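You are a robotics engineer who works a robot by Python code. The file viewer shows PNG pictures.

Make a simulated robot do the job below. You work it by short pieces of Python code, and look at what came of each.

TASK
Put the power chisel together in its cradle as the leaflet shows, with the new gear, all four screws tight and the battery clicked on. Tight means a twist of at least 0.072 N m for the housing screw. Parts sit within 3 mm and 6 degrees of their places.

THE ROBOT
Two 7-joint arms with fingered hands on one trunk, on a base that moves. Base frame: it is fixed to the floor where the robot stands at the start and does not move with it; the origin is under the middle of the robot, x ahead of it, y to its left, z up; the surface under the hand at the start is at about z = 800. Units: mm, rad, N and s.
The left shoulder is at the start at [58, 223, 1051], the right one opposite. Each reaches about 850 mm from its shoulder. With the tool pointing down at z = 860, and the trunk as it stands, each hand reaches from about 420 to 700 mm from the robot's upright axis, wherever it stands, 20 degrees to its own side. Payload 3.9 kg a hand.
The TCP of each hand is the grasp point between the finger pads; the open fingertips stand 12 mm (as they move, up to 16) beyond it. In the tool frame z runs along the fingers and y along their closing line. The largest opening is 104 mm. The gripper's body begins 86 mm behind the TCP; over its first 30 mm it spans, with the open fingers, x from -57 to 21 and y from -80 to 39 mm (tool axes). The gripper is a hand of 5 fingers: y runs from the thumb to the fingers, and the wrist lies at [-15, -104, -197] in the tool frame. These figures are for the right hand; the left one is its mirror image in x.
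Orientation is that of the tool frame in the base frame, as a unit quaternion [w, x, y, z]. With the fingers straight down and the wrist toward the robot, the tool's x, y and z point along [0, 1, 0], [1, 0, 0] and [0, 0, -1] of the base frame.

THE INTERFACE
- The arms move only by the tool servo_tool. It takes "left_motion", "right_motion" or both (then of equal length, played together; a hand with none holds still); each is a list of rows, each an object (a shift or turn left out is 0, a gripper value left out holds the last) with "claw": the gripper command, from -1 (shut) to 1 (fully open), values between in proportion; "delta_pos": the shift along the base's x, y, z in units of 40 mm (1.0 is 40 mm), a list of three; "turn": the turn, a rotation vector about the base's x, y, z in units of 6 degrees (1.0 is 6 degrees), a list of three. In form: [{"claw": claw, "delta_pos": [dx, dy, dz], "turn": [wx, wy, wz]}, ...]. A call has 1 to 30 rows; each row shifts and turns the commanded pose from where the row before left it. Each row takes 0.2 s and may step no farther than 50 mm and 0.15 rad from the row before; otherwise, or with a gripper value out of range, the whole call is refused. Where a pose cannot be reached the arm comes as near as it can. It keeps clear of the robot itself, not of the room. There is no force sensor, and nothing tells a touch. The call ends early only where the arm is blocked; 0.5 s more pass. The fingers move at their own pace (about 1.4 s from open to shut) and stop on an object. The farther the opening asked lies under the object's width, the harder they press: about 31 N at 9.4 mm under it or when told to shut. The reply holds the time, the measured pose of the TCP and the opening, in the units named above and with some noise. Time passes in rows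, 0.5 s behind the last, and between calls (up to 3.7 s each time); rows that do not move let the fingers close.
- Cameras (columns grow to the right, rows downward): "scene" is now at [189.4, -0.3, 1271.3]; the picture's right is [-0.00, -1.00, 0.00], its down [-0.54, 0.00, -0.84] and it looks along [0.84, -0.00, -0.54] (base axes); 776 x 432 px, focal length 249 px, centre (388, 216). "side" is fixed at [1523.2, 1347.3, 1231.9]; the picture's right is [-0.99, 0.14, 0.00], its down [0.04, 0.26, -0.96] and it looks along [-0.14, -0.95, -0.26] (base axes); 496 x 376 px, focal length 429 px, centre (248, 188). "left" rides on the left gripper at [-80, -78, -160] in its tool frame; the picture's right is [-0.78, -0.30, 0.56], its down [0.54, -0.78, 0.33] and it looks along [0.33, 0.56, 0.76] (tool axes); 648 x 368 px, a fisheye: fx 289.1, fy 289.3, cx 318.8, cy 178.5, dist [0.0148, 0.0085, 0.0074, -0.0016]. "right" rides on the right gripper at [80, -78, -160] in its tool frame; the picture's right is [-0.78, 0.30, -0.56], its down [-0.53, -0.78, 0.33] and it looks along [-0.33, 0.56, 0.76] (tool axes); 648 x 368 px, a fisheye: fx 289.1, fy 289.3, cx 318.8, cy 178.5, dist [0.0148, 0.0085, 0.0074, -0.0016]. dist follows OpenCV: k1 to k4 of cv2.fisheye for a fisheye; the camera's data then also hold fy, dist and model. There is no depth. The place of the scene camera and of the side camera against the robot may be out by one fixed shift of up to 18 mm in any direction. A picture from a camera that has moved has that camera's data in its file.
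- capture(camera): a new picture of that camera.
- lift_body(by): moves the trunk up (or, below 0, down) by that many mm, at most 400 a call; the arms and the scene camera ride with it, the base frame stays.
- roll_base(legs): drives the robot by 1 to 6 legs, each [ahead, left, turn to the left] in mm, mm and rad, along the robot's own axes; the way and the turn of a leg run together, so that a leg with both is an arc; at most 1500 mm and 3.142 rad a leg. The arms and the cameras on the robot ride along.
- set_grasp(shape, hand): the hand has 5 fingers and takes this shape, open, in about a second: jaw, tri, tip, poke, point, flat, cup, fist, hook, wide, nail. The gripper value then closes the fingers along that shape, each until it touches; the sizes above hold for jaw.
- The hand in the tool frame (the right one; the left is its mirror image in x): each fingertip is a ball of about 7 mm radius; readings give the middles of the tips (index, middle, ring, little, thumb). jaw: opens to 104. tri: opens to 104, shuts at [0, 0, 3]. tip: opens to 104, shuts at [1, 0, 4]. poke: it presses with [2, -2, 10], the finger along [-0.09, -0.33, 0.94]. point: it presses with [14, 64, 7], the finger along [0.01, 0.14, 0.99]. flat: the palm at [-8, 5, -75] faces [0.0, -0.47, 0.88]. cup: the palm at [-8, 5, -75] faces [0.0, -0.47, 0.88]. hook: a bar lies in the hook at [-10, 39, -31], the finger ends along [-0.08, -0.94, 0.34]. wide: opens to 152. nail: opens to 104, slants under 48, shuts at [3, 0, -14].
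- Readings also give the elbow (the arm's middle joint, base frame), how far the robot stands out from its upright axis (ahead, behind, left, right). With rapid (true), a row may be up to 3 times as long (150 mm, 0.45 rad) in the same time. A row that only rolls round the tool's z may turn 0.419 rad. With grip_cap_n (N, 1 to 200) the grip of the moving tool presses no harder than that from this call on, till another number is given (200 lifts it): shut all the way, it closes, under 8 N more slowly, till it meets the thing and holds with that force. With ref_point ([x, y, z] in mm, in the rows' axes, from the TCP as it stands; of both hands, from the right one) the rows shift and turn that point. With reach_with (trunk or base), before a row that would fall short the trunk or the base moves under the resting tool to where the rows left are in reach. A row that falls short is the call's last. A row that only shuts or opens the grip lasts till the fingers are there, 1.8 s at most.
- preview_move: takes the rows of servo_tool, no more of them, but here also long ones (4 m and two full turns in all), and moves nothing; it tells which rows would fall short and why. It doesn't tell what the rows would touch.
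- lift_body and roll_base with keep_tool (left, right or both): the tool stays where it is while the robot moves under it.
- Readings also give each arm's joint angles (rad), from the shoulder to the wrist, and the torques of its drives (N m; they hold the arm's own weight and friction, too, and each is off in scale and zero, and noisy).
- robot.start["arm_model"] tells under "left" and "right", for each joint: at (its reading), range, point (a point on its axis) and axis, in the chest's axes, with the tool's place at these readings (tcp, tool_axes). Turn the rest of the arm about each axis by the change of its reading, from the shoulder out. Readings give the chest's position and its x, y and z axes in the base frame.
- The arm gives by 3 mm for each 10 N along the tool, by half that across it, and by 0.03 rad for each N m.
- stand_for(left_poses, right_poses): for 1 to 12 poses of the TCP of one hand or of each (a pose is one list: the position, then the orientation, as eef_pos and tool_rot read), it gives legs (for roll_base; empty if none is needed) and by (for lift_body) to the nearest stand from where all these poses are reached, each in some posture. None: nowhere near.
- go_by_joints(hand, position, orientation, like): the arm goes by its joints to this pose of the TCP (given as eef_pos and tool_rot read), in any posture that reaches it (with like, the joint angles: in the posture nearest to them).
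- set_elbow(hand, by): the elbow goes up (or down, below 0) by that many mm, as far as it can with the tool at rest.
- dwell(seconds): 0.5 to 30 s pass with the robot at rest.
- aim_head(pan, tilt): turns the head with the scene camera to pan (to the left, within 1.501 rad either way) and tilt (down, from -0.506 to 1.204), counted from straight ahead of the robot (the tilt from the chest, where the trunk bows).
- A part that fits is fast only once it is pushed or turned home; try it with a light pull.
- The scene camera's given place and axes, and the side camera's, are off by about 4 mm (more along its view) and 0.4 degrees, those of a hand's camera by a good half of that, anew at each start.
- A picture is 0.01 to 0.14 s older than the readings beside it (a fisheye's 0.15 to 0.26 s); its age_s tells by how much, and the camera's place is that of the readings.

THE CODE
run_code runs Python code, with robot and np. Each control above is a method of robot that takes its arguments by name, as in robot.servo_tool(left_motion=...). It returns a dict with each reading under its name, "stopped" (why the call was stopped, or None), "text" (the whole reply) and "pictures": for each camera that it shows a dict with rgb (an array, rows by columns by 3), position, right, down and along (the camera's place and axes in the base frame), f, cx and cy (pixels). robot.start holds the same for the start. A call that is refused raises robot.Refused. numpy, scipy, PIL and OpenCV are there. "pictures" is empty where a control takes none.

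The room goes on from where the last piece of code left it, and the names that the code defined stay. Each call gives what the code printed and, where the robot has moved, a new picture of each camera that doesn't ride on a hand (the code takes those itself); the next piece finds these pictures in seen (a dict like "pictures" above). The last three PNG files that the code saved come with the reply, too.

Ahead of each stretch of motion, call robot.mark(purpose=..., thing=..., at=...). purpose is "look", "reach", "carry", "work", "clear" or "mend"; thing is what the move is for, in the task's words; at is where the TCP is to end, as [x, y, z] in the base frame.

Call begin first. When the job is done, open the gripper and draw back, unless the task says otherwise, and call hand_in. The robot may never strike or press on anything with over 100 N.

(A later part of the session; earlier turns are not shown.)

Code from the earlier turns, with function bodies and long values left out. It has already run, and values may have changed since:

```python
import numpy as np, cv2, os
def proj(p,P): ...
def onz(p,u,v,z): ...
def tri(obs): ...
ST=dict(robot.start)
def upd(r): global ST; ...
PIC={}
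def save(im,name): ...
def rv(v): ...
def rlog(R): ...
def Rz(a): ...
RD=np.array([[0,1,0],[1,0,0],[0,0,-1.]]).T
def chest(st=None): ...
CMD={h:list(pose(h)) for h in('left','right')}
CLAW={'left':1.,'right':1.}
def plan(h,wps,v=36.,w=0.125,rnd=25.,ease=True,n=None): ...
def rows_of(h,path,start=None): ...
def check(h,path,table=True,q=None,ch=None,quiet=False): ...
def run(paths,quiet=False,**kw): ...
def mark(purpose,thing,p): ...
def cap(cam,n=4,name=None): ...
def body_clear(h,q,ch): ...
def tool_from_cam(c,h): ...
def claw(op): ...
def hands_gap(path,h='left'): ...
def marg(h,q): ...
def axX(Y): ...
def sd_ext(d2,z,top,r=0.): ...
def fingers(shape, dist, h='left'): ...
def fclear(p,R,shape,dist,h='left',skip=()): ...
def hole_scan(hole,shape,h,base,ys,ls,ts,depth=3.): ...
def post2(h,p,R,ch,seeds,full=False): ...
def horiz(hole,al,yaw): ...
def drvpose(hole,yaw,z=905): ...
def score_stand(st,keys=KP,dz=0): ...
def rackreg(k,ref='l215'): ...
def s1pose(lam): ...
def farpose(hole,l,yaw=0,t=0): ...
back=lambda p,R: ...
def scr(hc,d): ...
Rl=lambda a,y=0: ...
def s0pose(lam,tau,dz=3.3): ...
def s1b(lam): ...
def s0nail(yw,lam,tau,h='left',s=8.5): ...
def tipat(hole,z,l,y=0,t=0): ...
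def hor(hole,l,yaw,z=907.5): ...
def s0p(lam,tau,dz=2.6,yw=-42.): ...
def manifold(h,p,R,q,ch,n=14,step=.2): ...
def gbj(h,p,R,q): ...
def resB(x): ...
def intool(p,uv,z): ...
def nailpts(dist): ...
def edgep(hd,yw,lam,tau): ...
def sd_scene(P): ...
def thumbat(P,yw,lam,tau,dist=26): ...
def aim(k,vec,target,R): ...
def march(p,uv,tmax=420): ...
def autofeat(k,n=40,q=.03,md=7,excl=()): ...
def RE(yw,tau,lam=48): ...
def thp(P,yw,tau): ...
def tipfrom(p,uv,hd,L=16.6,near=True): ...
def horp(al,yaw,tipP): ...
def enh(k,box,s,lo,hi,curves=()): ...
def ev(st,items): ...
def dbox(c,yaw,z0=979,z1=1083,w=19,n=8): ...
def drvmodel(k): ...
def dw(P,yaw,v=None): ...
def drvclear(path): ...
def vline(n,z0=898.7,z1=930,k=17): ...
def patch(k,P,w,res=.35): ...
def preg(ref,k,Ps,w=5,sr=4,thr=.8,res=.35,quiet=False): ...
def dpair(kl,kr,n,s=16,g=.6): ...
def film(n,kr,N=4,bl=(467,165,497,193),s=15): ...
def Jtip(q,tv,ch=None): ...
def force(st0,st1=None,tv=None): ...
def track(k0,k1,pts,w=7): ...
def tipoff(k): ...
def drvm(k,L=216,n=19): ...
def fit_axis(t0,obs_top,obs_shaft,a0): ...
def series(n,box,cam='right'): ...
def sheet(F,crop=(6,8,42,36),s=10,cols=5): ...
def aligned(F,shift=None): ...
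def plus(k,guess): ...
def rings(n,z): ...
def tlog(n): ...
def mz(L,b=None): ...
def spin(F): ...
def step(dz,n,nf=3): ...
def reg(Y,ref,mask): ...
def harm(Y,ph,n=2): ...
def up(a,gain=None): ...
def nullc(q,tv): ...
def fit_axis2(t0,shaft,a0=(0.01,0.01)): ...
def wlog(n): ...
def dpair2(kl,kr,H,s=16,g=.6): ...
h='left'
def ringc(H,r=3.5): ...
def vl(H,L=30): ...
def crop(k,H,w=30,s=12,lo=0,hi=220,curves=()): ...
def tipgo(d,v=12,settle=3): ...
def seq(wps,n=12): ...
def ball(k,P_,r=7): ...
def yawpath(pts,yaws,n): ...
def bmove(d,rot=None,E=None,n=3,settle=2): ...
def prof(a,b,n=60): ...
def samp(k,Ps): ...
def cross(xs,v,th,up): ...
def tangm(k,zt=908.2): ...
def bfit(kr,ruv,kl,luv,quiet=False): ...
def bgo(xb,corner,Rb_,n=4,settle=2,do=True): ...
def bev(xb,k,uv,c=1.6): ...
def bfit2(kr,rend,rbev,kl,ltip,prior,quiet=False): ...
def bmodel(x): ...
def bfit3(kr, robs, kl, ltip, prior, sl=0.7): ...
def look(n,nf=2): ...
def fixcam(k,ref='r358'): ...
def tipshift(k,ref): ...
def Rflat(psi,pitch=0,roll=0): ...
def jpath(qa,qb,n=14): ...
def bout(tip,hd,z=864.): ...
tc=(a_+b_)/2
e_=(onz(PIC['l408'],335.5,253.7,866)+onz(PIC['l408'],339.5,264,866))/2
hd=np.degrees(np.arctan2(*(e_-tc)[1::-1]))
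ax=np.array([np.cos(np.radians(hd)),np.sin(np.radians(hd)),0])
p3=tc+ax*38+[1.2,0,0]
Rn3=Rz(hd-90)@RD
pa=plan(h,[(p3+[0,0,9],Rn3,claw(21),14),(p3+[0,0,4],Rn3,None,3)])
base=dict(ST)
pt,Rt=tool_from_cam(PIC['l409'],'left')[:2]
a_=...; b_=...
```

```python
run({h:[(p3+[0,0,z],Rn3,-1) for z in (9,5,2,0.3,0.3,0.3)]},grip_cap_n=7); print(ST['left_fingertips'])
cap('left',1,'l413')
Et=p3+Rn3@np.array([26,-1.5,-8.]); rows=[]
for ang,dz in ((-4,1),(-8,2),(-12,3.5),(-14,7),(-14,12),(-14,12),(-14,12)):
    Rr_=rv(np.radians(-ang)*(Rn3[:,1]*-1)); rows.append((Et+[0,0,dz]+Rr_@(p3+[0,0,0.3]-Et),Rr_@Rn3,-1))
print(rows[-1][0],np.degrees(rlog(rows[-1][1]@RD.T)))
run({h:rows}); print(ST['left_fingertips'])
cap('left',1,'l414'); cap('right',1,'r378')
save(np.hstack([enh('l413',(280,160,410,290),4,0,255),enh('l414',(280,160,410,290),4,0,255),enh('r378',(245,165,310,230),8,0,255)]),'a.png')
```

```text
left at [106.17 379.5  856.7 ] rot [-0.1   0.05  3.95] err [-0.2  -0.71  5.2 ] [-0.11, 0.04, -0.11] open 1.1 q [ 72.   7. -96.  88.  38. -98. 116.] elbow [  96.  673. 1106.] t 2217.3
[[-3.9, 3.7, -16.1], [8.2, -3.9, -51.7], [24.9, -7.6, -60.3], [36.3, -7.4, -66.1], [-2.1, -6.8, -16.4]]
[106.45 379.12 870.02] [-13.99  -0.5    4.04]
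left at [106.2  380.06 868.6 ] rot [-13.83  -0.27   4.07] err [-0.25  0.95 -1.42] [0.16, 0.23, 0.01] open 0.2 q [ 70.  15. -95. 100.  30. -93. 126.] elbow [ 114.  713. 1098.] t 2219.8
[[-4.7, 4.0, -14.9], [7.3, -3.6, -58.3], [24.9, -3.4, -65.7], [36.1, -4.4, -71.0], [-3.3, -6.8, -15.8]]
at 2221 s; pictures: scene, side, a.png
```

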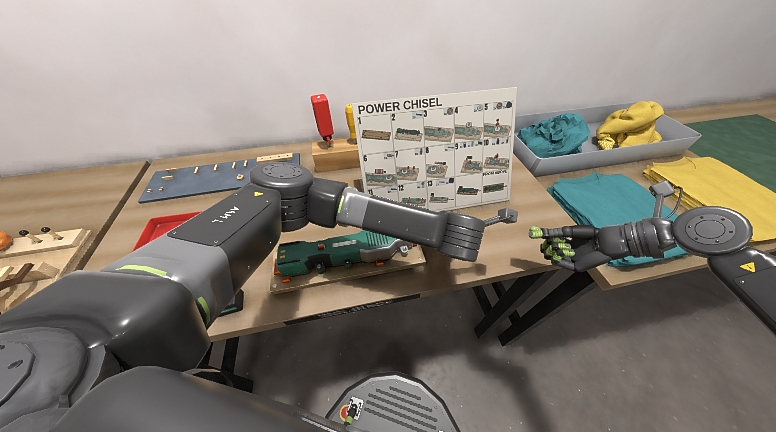

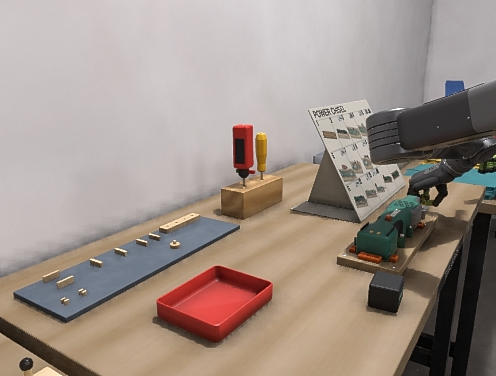

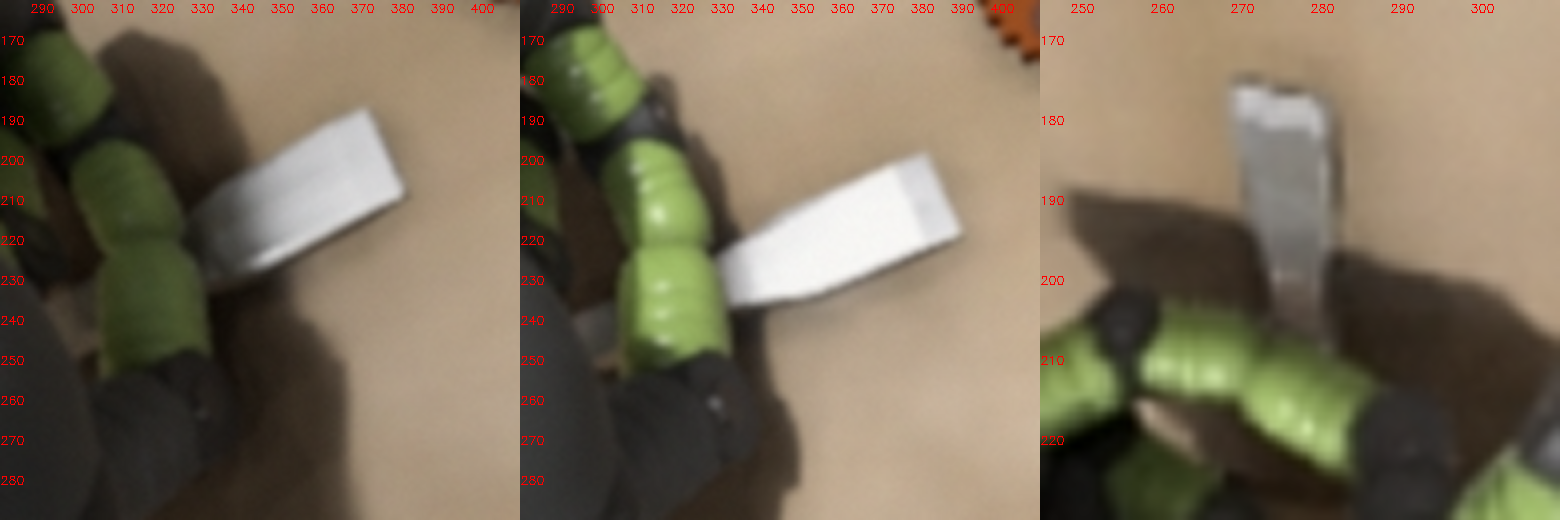

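```python
save(enh('r378',(330,0,450,300),4,0,255),'a.png')
save(enh('l395',(430,200,648,368),5,0,255),'b.png')
qr=np.array(ST['right_joint angles']); ql=np.array(ST['left_joint angles']); ch=chest()
for Y in (300,350):
  for psi in (-20,0,15):
    s=post2('right',[-18,Y,862],Rflat(psi,0,0),ch,[qr]); print('R',Y,psi,round(s[0],1),None if s[1] is None else np.degrees(s[1]).round(0))
for yaw in (-30,-50,-65):
    s=post2('left',[10,350,853],Rz(yaw)@RD,ch,[ql]); print('L',yaw,round(s[0],1),None if s[1] is None else np.degrees(s[1]).round(0))
```

```text
R 300 -20 -99 None
R 300 0 9.1 [ -18.    2.   -2.  126. -155.   59.  -29.]
R 300 15 22.4 [ -13.    5.    4.  122. -137.   69.  -46.]
R 350 -20 -99 None
R 350 0 -53.2 [ -23.  -10.   -5.  128. -162.   59.  -36.]
R 350 15 18.5 [ -17.    6.   -4.  126. -144.   64.  -39.]
L -30 28.1 [  74.    5. -103.  100.   34.  -86.  103.]
L -50 35.6 [ 63.  13. -91. 104.  27. -78.  74.]
L -65 39.3 [ 63.  16. -90. 104.  32. -67.  58.]
at 2221 s; pictures: a.png, b.png
```

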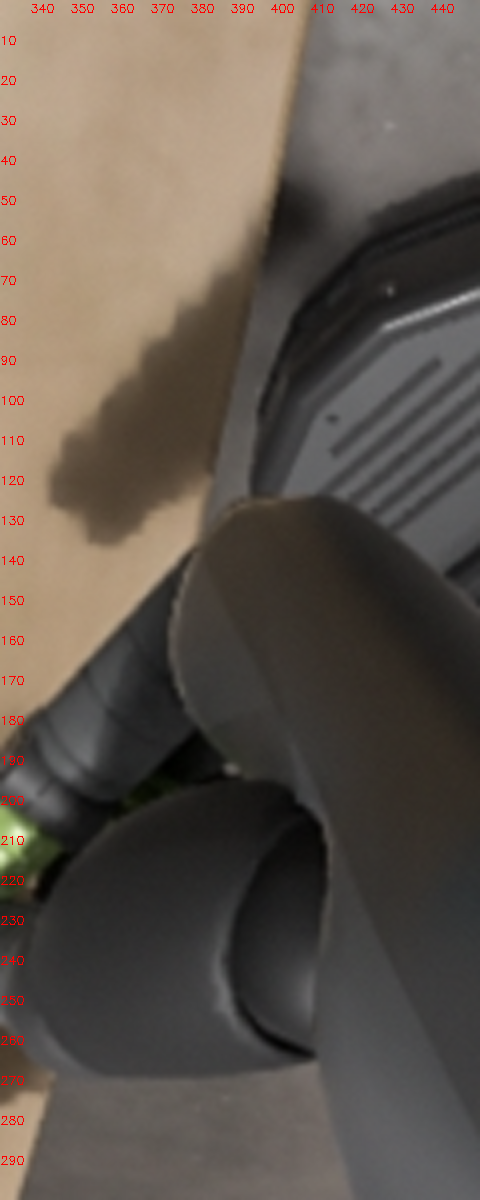

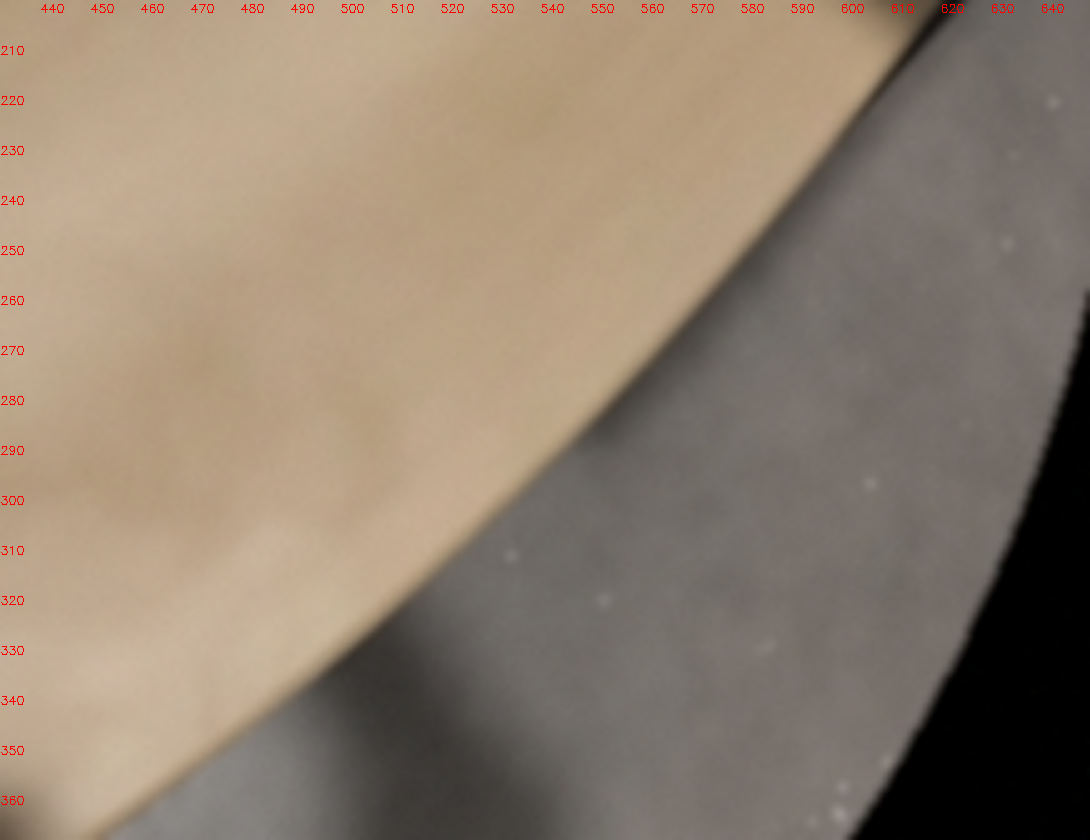

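```python
print([onz(PIC['l395'],u,v,860).round(1) for u,v in ((450,367),(490,338),(530,301),(570,258),(600,224))])
print([onz(PIC['r378'],u,v,860).round(1) for u,v in ((406,10),(400,45),(392,80),(383,120),(337,285))])
for Y in (150,200,250):
  for psi in (-25,-12,0):
    s=post2('right',[-18,Y,862],Rflat(psi,0,0),ch,[qr]); print('R',Y,psi,round(s[0],1),None if s[1] is None else np.degrees(s[1]).round(0))
for Y in (170,220):
    s=post2('left',[10,Y,853],Rz(-65)@RD,ch,[ql]); print('L',Y,round(s[0],1),None if s[1] is None else np.degrees(s[1]).round(0))
for psi in (-90,-70,-50):
    s=post2('left',[-18,350,862],Rflat(psi,0,0),ch,[np.radians([85,4,-121,106,30,-89,-52])]); print('Lflat',psi,round(s[0],1),None if s[1] is None else np.degrees(s[1]).round(0))
```

```text
[array([ -1.1, 397.5, 860. ]), array([ -1.8, 365. , 860. ]), array([ -0.8, 326.4, 860. ]), array([  0. , 278.7, 860. ]), array([ -1.1, 234.2, 860. ])]
[array([ -1. , 123.3, 860. ]), array([ -1.7, 151.8, 860. ]), array([ -1.3, 183.5, 860. ]), array([ -1.4, 224.8, 860. ]), array([  1.8, 603.6, 860. ])]
R 150 -25 -99 None
R 150 -12 15.7 [  -8.   16.    6.  115. -148.   56.  -18.]
R 150 0 33.9 [  -6.   25.    5.  110. -130.   55.  -30.]
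R 200 -25 -99 None
R 200 -12 8.3 [ -11.    2.    8.  120. -156.   60.  -25.]
R 200 0 25.8 [ -10.   22.    1.  117. -138.   55.  -24.]
R 250 -25 -99 None
R 250 -12 -57.0 [ -15.  -11.    7.  124. -162.   61.  -33.]
R 250 0 17.4 [ -14.    6.    4.  122. -147.   61.  -32.]
L 170 7.1 [ 69. -16. -91.  54.  44. -53.  46.]
L 220 17.4 [ 67.  -6. -89.  72.  38. -60.  51.]
Lflat -90 32.0 [  68.   26. -114.  112.    0.  -35. -107.]
Lflat -70 29.9 [  60.   19. -111.  114.   -5.  -62.  -95.]
Lflat -50 30.2 [  57.    7. -110.  109.   -3.  -85.  -83.]
at 2221 s; pictures: none, as the robot has not moved
```

```python
a_=onz(PIC['l414'],381.3,198,861.5); b_=onz(PIC['l414'],390,218.3,861.5); tc=(a_+b_)/2
hd=np.degrees(np.arctan2(*(a_-b_)[1::-1]))+90; print(a_,b_,tc,hd)
save(enh('l414',(280,160,410,290),6,0,255,[bout(tc,94)]),'a.png')
Rt0=Rflat(0); Yr=208
pr=plan('right',[([-48,220,955],Rflat(15),claw(18)),([-52,Yr,864],Rt0,None,20)])
q1r=check('right',pr); print(marg('right',q1r),body_clear('right',q1r,ch),hands_gap(pr,'right'))
pv=robot.preview_move(right_motion=rows_of('right',pr)); print(pv['text'][:600])
```

```text
[116.3 335.5 861.5] [100.21 335.05 861.5 ] [108.25 335.28 861.5 ] 91.6016727888949
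right 12 rows; ik err 0.0 q [  -6.   60.  -29.  122. -158.   28.   29.] {'table': (42.0, 16, 11)}
5.62657675253031 170.98386476691425 86
every row is in reach
right fingertips at the last pose, as now bent (base frame): [[680.0, 334.0, 868.0], [651.0, 376.0, 868.0], [656.0, 393.0, 871.0], [659.0, 405.0, 872.0], [687.0, 342.0, 863.0]]
at 2224 s; pictures: scene, side, a.png
```

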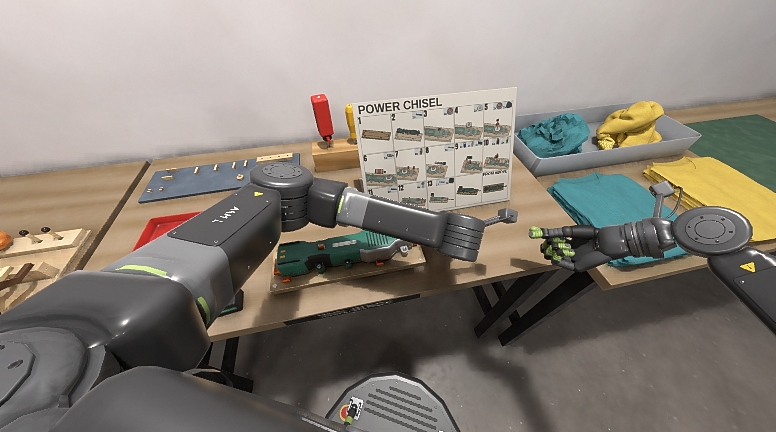

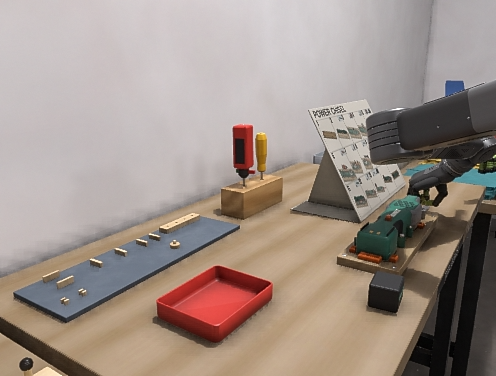

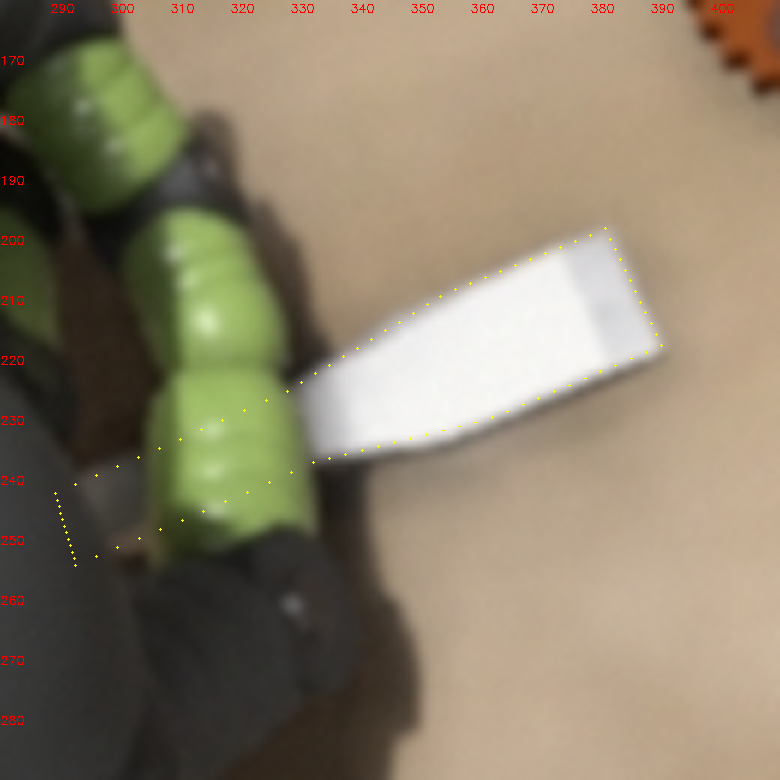

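```python
hd=94.; ax=np.array([np.cos(np.radians(hd)),np.sin(np.radians(hd)),0])
p3=tc+ax*50.5+[1.2,0,0]; p3[2]=851.6; Rn3=Rz(4)@RD
upd(robot.set_grasp(shape='tri',hand='right')); CLAW['right']=1
mark('mend','blade',p3)
pr=plan('right',[([-48,220,955],Rflat(15),claw(18)),([-52,Yr,864],Rt0,None,20)])
pl=plan(h,[(p3+[0,0,12],Rn3,claw(21),6),(p3+[0,0,3],Rn3,None,3),(p3,Rn3,None,2)])
pl=[pl[0]]*(len(pr)-len(pl))+pl if len(pr)>len(pl) else pl
run({'left':pl+[pl[-1]]*2,'right':pr},grip_cap_n=40)
print(ST['right_fingertips'])
run({h:[(p3,Rn3,-1)]*3},grip_cap_n=5); print(ST['left_fingertips'])
cap('left',1,'l415'); cap('right',1,'r379')
save(enh('l415',(280,160,410,290),5,0,255,[bout(tc,94)]),'a.png'); save(enh('r379',(170,120,420,340),4,0,255),'b.png')
```

```text
left at [103.43 387.   852.5 ] rot [0.   0.   4.31] err [-2.5   1.34  0.9 ] [0.0, 0.0, 0.31] open 21.8 q [ 71.   8. -96.  89.  37. -99. 117.] elbow [  99.  676. 1100.] t 2230.6
right at [-50.84 208.25 864.  ] rot [-127.49    0.14  126.85] err [1.16 0.25 0.  ] [0.05, -0.29, -0.17] open 17.9 q [ -10.   57.  -24.  121. -154.   30.   21.] elbow [-543.  185. 1028.] t 2230.6
[[9.1, 15.7, 4.5], [-9.5, 15.1, 4.0], [-25.1, -7.1, -54.7], [-35.2, -8.1, -61.4], [0.1, -17.4, 2.4]]
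left at [104.86 385.72 855.3 ] rot [-0.2  -0.16  4.31] err [-1.08  0.07  3.7 ] [-0.19, -0.17, 0.31] open 5.6 q [ 71.   8. -96.  89.  37. -99. 117.] elbow [ 102.  679. 1102.] t 2231.7
[[-4.6, 8.3, -12.9], [8.9, -4.4, -47.9], [25.1, -7.1, -55.6], [36.3, -8.2, -62.2], [-2.0, -11.6, -14.5]]
at 2232 s; pictures: scene, side, a.png, b.png
```

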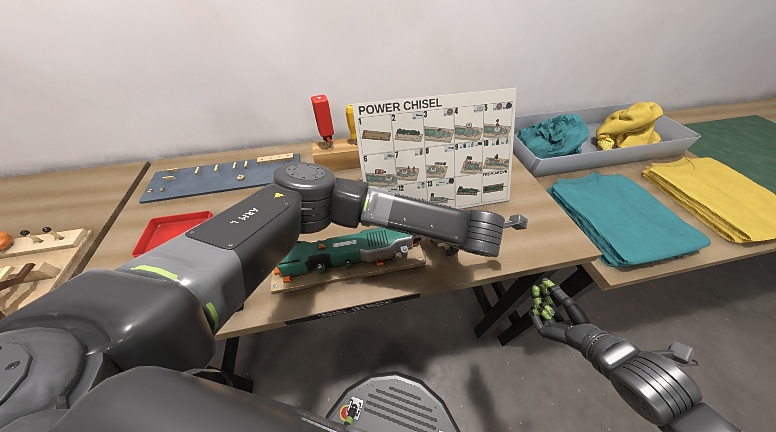

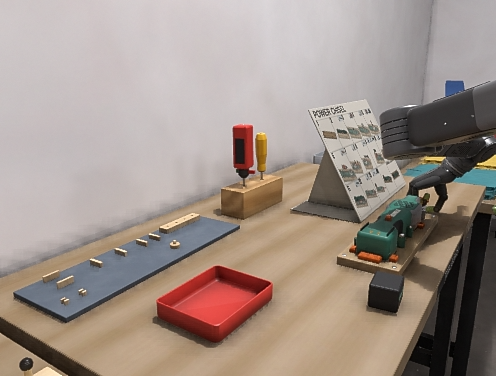

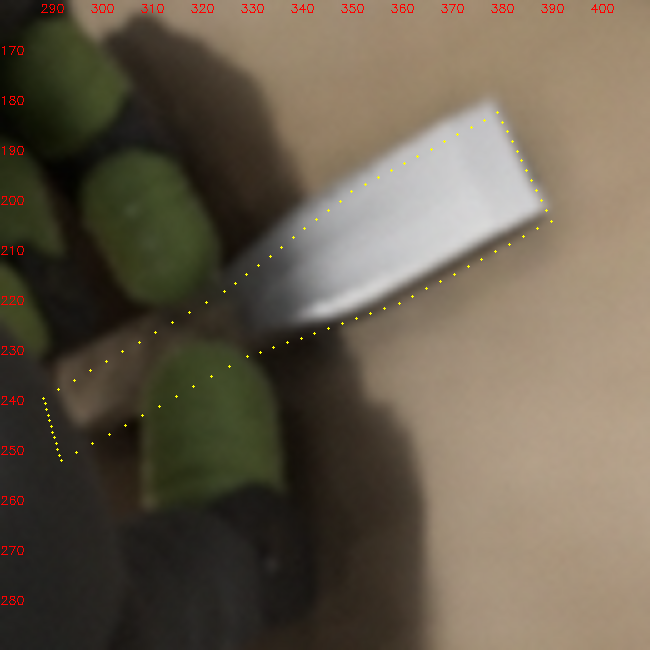

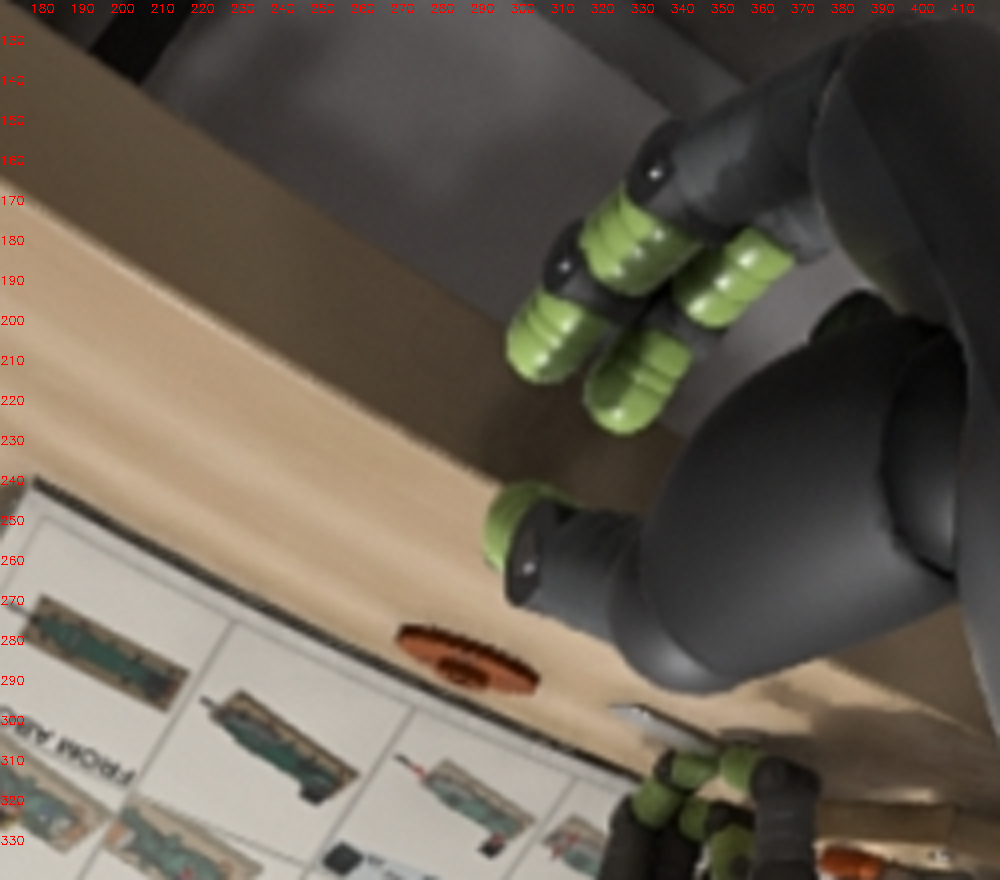

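```python
pE=np.array([12.2,230.7,852.6]); pS=p3.copy(); pS[2]=852.6
mark('mend','blade',pE)
run({h:[(p3,Rn3,claw(4.5))]*2}); print(ST['left_fingertips'])
pm=pS+(pE-pS)*0.3
pa=plan(h,[(pm,Rz(-14)@RD,None,8)])
run({h:pa}); print(ST['left_fingertips'])
cap('left',1,'l416')
save(np.hstack([enh('l415',(280,160,410,290),5,0,255),enh('l416',(280,160,410,290),5,0,255)]),'a.png')
```

```text
left at [105.26 385.42 853.7 ] rot [-0.05 -0.1   4.2 ] err [-0.67 -0.23  2.1 ] [-0.04, -0.11, 0.2] open 5.6 q [ 71.   8. -96.  89.  37. -99. 117.] elbow [ 102.  679. 1102.] t 2232.6
[[-3.7, 8.5, -14.9], [8.7, -3.6, -54.4], [24.7, -6.2, -62.1], [35.8, -6.5, -67.9], [-3.5, -12.4, -15.4]]
left at [ 76.65 340.57 852.9 ] rot [  0.3    0.12 -13.93] err [-1.16  1.4   0.3 ] [0.31, 0.08, 0.07] open 5.7 q [ 73.   4. -98.  88.  36. -89. 105.] elbow [  93.  656. 1108.] t 2234.7
[[-3.7, 8.5, -14.9], [8.8, -2.5, -56.3], [25.0, -4.3, -62.5], [36.9, -7.6, -68.2], [-3.5, -12.4, -15.4]]
at 2235 s; pictures: scene, side, a.png
```

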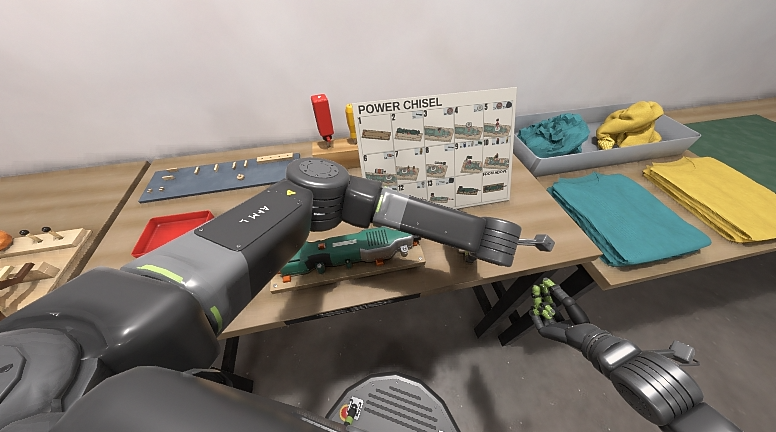

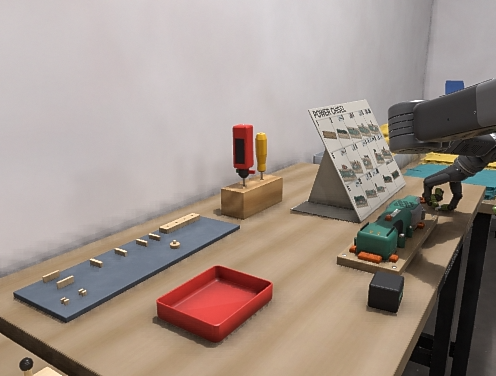

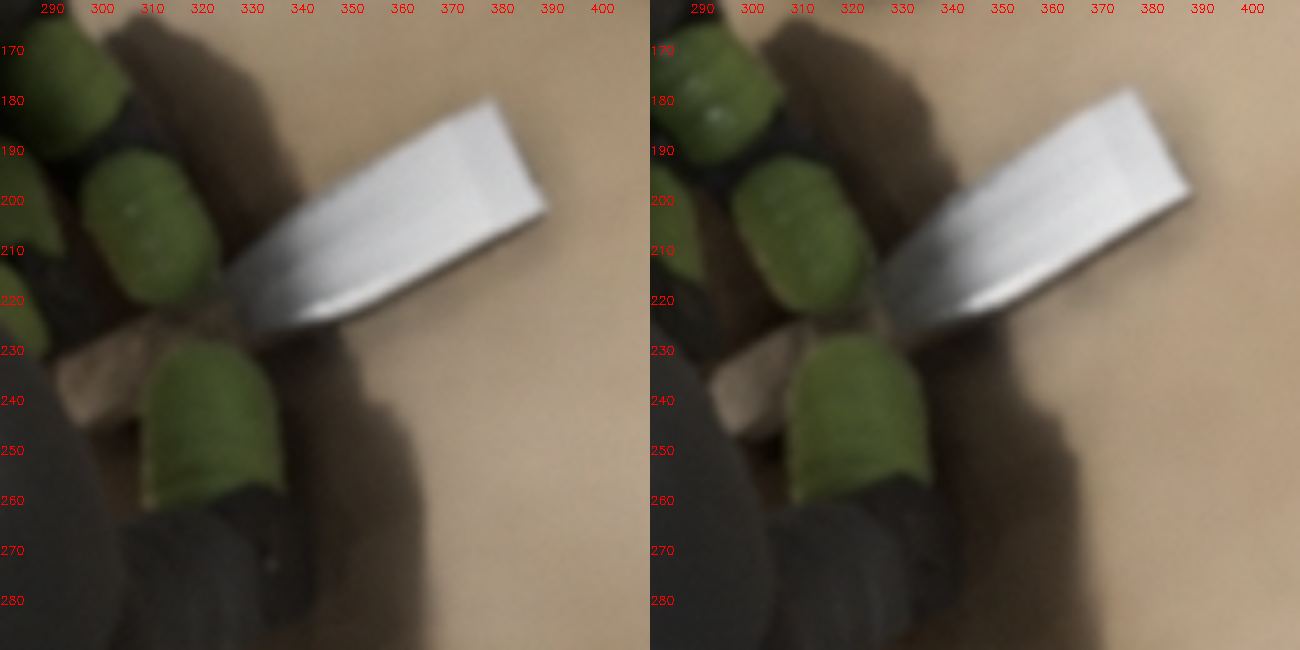

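```python
a47=np.array([np.cos(np.radians(47)),np.sin(np.radians(47)),0])
pa=plan(h,[(pE+a47*30,Rz(-43)@RD,None,9),(pE+a47*8,None,None,5)])
q1=check(h,pa); print(marg(h,q1),hands_gap(pa))
run({h:pa+[pa[-1]]*2}); print(ST['left_fingertips'])
cap('left',1,'l417'); cap('right',1,'r380')
save(enh('l417',(280,130,470,290),6,0,255),'a.png'); save(enh('r380',(230,170,380,310),7,0,255),'b.png')
```

```text
left 17 rows; ik err 0.0 q [  74.   -8. -100.   74.   39.  -69.   82.] {'table': (-0.0, 0, 0)}
14.939114734931911 47
left at [ 16.59 236.7  852.9 ] rot [  0.14   0.32 -42.74] err [-1.06  0.15  0.3 ] [0.24, 0.24, 0.26] open 5.7 q [ 67.  -7. -92.  74.  32. -74.  76.] elbow [  48.  609. 1084.] t 2238.6
[[-3.7, 8.5, -14.9], [8.7, -2.8, -55.7], [25.1, -5.3, -61.0], [36.4, -6.9, -67.9], [-2.1, -12.3, -14.8]]
at 2239 s; pictures: scene, side, a.png, b.png
```

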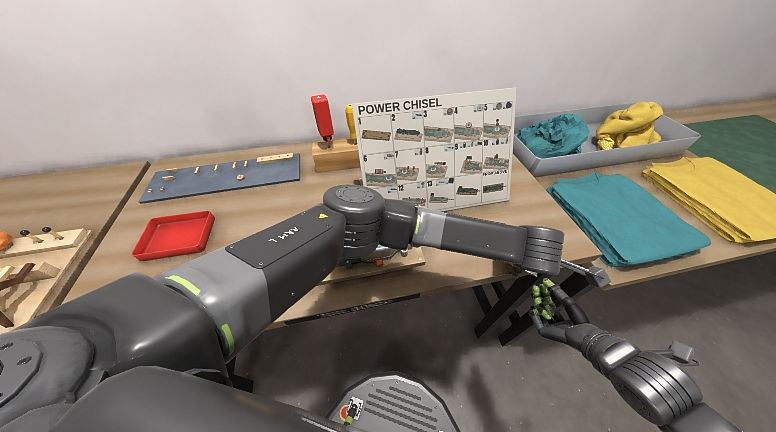

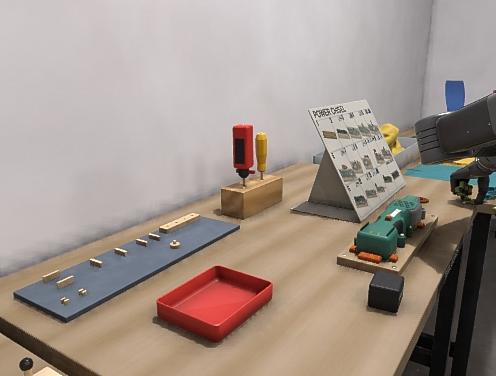

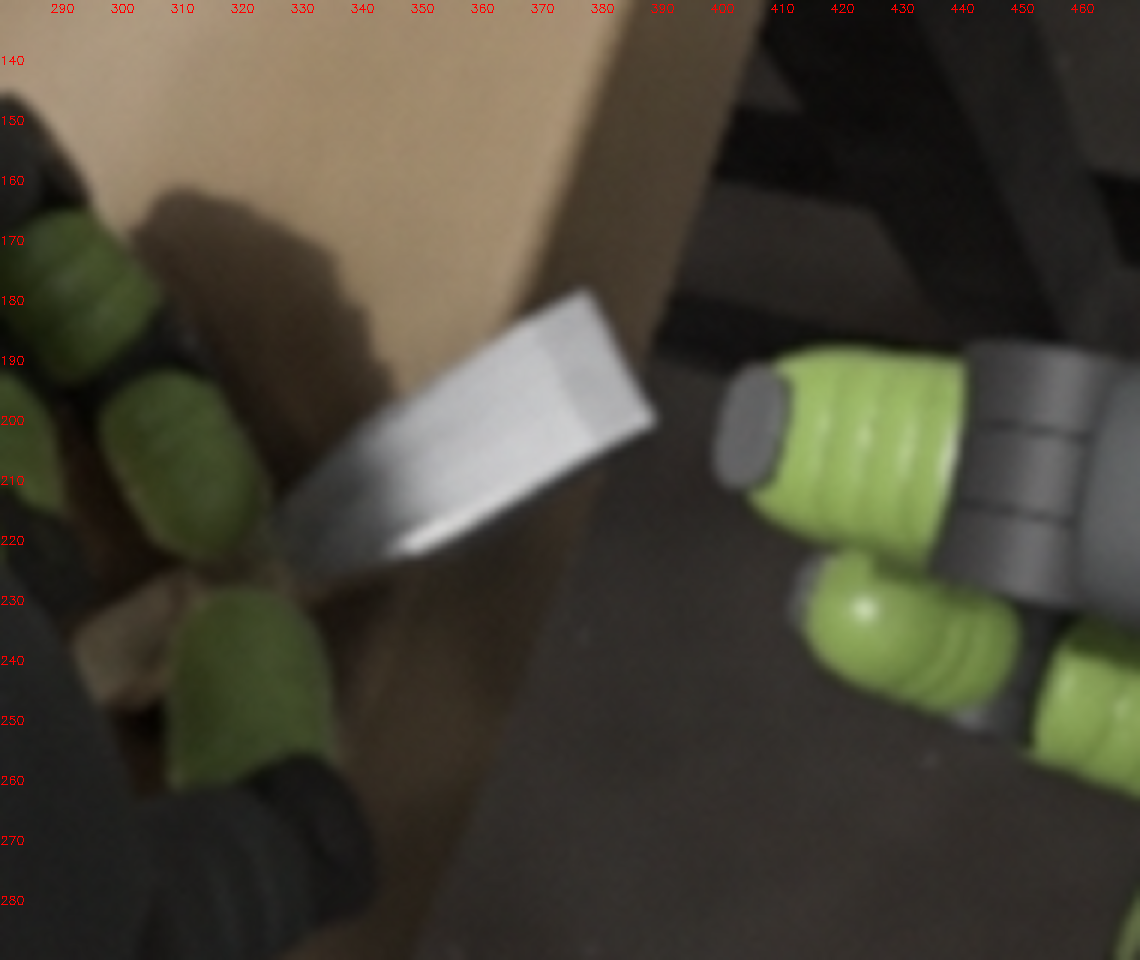

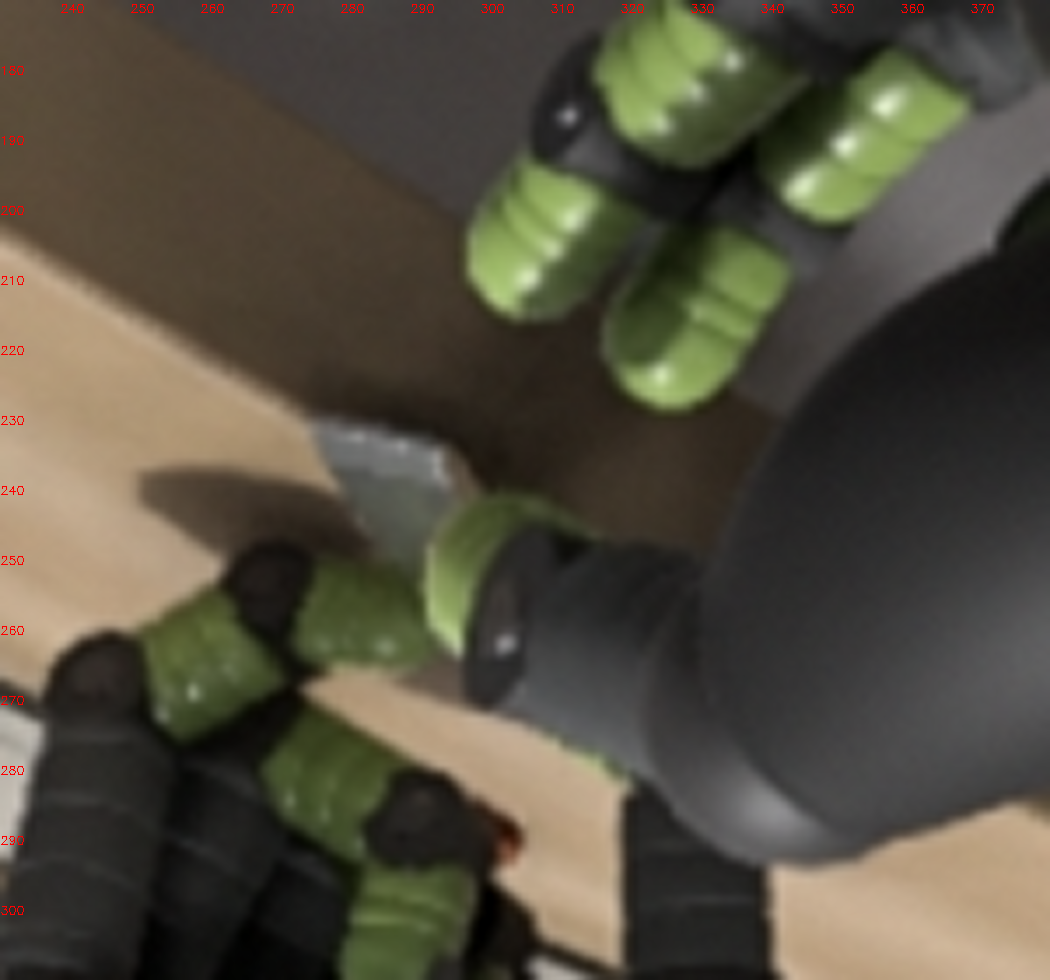

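```python
A1=tri([(PIC['l417'],377.3,178),(PIC['r380'],273.8,230.3)]); A2=tri([(PIC['l417'],389,199.8),(PIC['r380'],293.8,234)])
print(A1,A2)
print(onz(PIC['l417'],377.3,178,862),onz(PIC['l417'],389,199.8,862),onz(PIC['r380'],273.8,230.3,862),onz(PIC['r380'],293.8,234,862))
print('end',onz(PIC['l417'],291.8,236.5,866),onz(PIC['l417'],296,246.5,866))
print('edge',[onz(PIC['l417'],u,v,859.5).round(1) for u,v in ((382,132),(374,158),(366,182))],[onz(PIC['r380'],u,v,859.5).round(1) for u,v in ((231,204),(270,227.5))])
pr_,Rr2=tool_from_cam(PIC['r380'],'right')[:2]; print(pr_,CMD['right'][0])
F=pr_+np.array(ST['right_fingertips'])@Rr2.T; print(F.round(1)); print(proj(PIC['l417'],F).round(1), proj(PIC['r380'],F).round(1))
cir=lambda c,r=7,n=24: np.array([c+r*np.array([np.cos(t),np.sin(t),0]) for t in np.linspace(0,6.28,n)])
save(enh('l417',(340,160,470,270),9,0,255,[cir(F[0]),cir(F[1]),cir(F[4])]),'a.png')
```

```text
(array([-13.02, 195.09, 863.57]), [array([-0.1, -0.3]), array([ 0.3, -0. ])]) (array([-25.22, 206.08, 863.36]), [array([0.1, 0.4]), array([-0.3,  0. ])])
[-12.29 194.89 862.  ] [-24.42 205.65 862.  ] [ -8.81 196.34 862.  ] [-22.39 207.53 862.  ]
end [ 29.42 247.66 866.  ] [ 22.99 252.32 866.  ]
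edge [array([ -2.9, 163.8, 859.5]), array([ -3.8, 182.2, 859.5]), array([ -4.4, 198.5, 859.5])] [array([ -4.2, 157.7, 859.5]), array([ -3.7, 194.2, 859.5])]
[-51.22 206.92 864.48] [-52. 208. 864.]
[[ -46.7  197.8  848.8]
 [ -47.2  216.4  849.4]
 [-106.   232.   871.4]
 [-112.7  242.1  872.3]
 [ -48.9  206.8  881.9]]
[[434.1 202.6]
 [424.4 233. ]
 [517.4 295.1]
 [523.  321.8]
 [418.2 203.6]] [[305.8 204.8]
 [326.5 218.3]
 [397.9 240.3]
 [417.9 247.1]
 [302.6 252.7]]
at 2239 s; pictures: a.png
```

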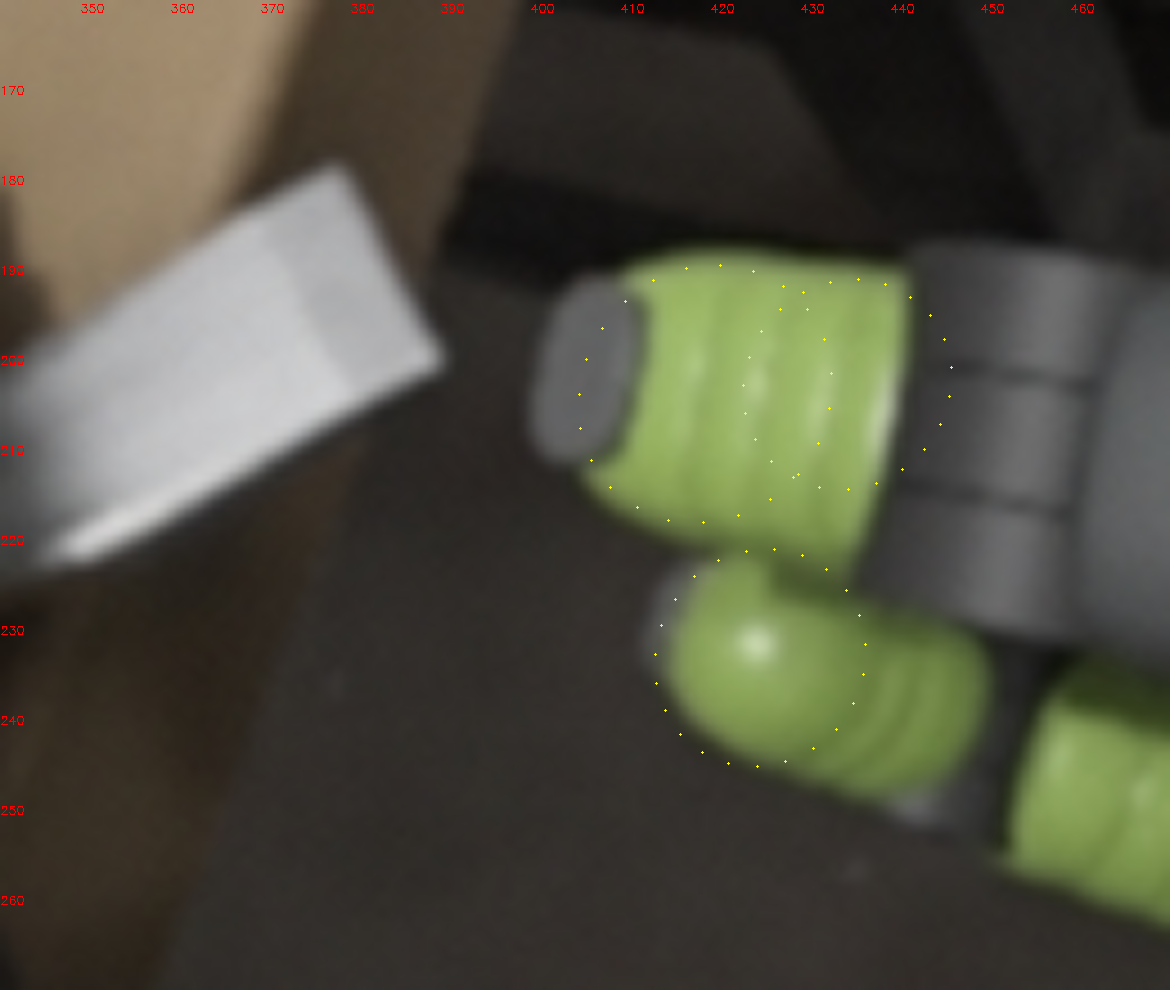

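```python
pl=plan(h,[(CMD[h][0]-a47*10,None,None,3)],n=7)
Rt1=Rflat(-3); pT=np.array([-18.2,206.8,862.3])
mark('reach','blade',pT)
pr=plan('right',[(pT,Rt1,None,6)],n=8)
run({'left':pl,'right':pr+[pr[-1]]*3})
cap('left',1,'l418'); cap('right',1,'r381')
pr_,Rr2=tool_from_cam(PIC['r381'],'right')[:2]; F=pr_+np.array(ST['right_fingertips'])@Rr2.T; print(F.round(1))
Bo=bout((-25.9,193.2),47.5)
save(np.hstack([enh('l418',(310,150,430,270),6,0,255,[cir(F[0]),cir(F[1]),cir(F[4]),Bo]),enh('r381',(255,175,345,265),8,0,255,[Bo])]),'a.png')
```

```text
left at [ 10.09 230.02 853.4 ] rot [  0.14   0.32 -42.74] err [-0.74  0.78  0.8 ] [0.24, 0.24, 0.26] open 5.1 q [ 67.  -9. -92.  72.  32. -74.  76.] elbow [  41.  599. 1087.] t 2240.9
right at [-17.64 205.23 861.4 ] rot [-125.66    3.1   125.68] err [ 0.56 -1.57 -0.9 ] [0.18, 0.0, -0.0] open 17.9 q [  -5.   47.  -23.  119. -154.   38.   17.] elbow [-514.  208.  984.] t 2240.9
[[-13.1 195.4 846.3]
 [-13.  213.4 846.5]
 [-70.5 232.3 869.2]
 [-76.7 242.7 870.2]
 [-14.7 204.3 879.4]]
at 2241 s; pictures: scene, side, a.png
```

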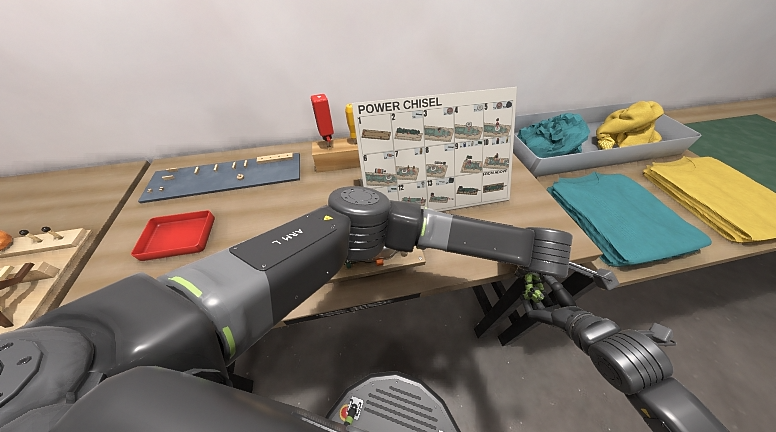

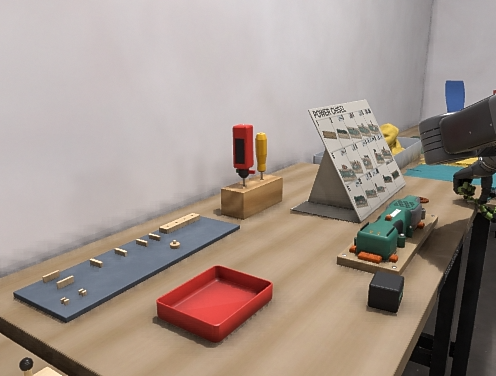

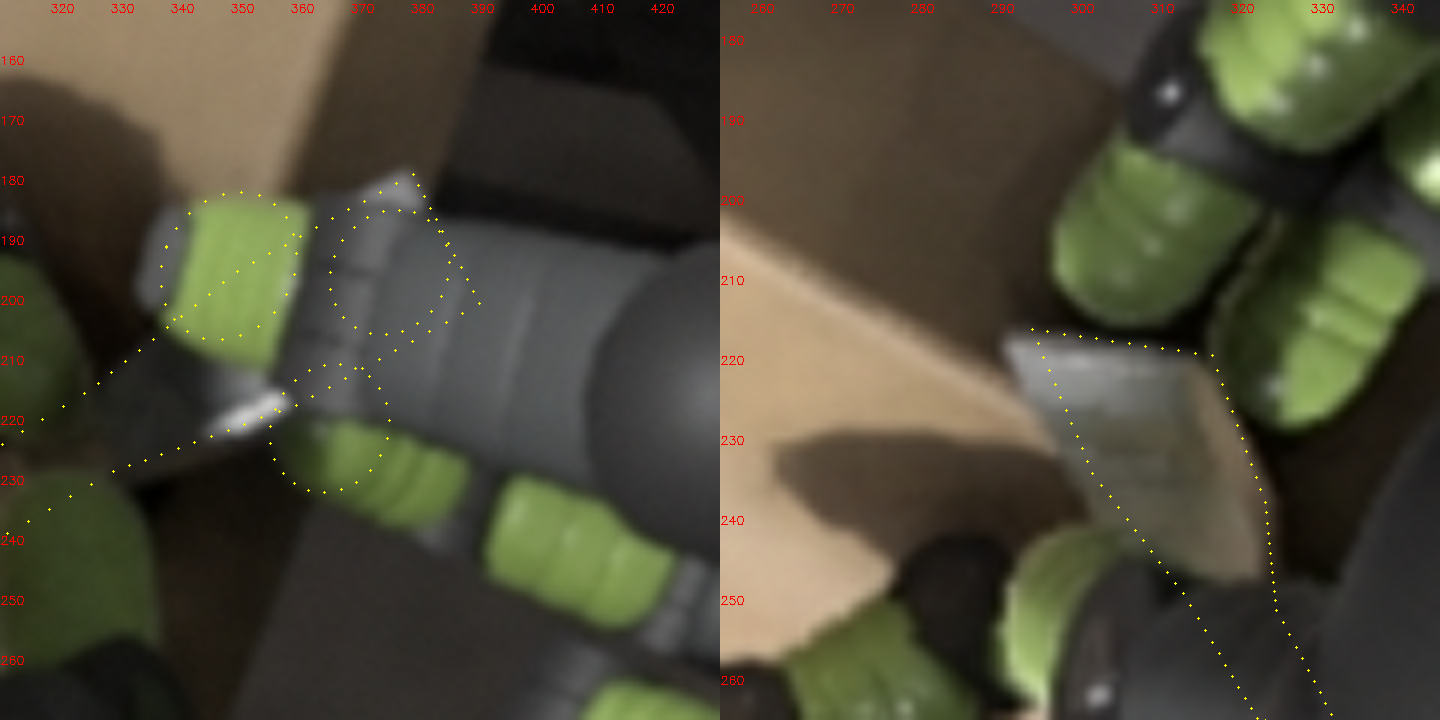

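```python
A1=tri([(PIC['l418'],377.5,177.8),(PIC['r381'],290,217)]); print(A1)
zt=A1[0][2]
c1,c2=onz(PIC['r381'],290,217,zt),onz(PIC['r381'],313.8,220.6,zt); tp=(c1+c2)/2; print(c1,c2,np.linalg.norm(c1-c2),np.degrees(np.arctan2(*(c2-c1)[1::-1]))-90)
n47=np.array([-a47[1],a47[0],0])
for i in (0,1,4): print(i,((F[i]-tp)@a47).round(1),((F[i]-tp)@n47).round(1),(F[i]-tp)[2].round(1))
print(pr_)
```

```text
(array([-18.79, 186.8 , 862.74]), [array([-0.4, -1.4]), array([ 1.3, -0.2])])
[-17.64 186.4  862.74] [-29.92 197.74 862.74] 16.718093136346404 47.26865297416367
0 9.7 -5.6 -16.4
1 23.0 6.6 -16.3
4 15.1 1.8 16.7
[-17.12 204.62 862.04]
at 2241 s; pictures: none, as the robot has not moved
```

```python
pT=CMD['right'][0].copy()
run({'right':[(pT,Rt1,claw(9))]*2+[(pT,Rt1,-1)]*3},grip_cap_n=15); print(ST['right_fingertips'])
cap('left',1,'l419'); cap('right',2,'r382')
save(np.hstack([enh('l419',(280,150,420,270),6,0,255),enh('r382',(255,175,345,265),8,0,255)]),'a.png')
```

```text
right at [-17.78 205.23 861.5 ] rot [-125.7     2.93  125.64] err [ 0.42 -1.57 -0.8 ] [0.25, -0.03, 0.07] open 5.9 q [  -5.   47.  -23.  119. -154.   38.   17.] elbow [-514.  208.  984.] t 2242.8
[[9.4, 7.1, 3.1], [-8.2, 6.8, 1.6], [-24.6, -6.0, -64.1], [-35.4, -6.6, -70.2], [-0.5, -7.2, 1.1]]
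at 2243 s; pictures: scene, side, a.png
```

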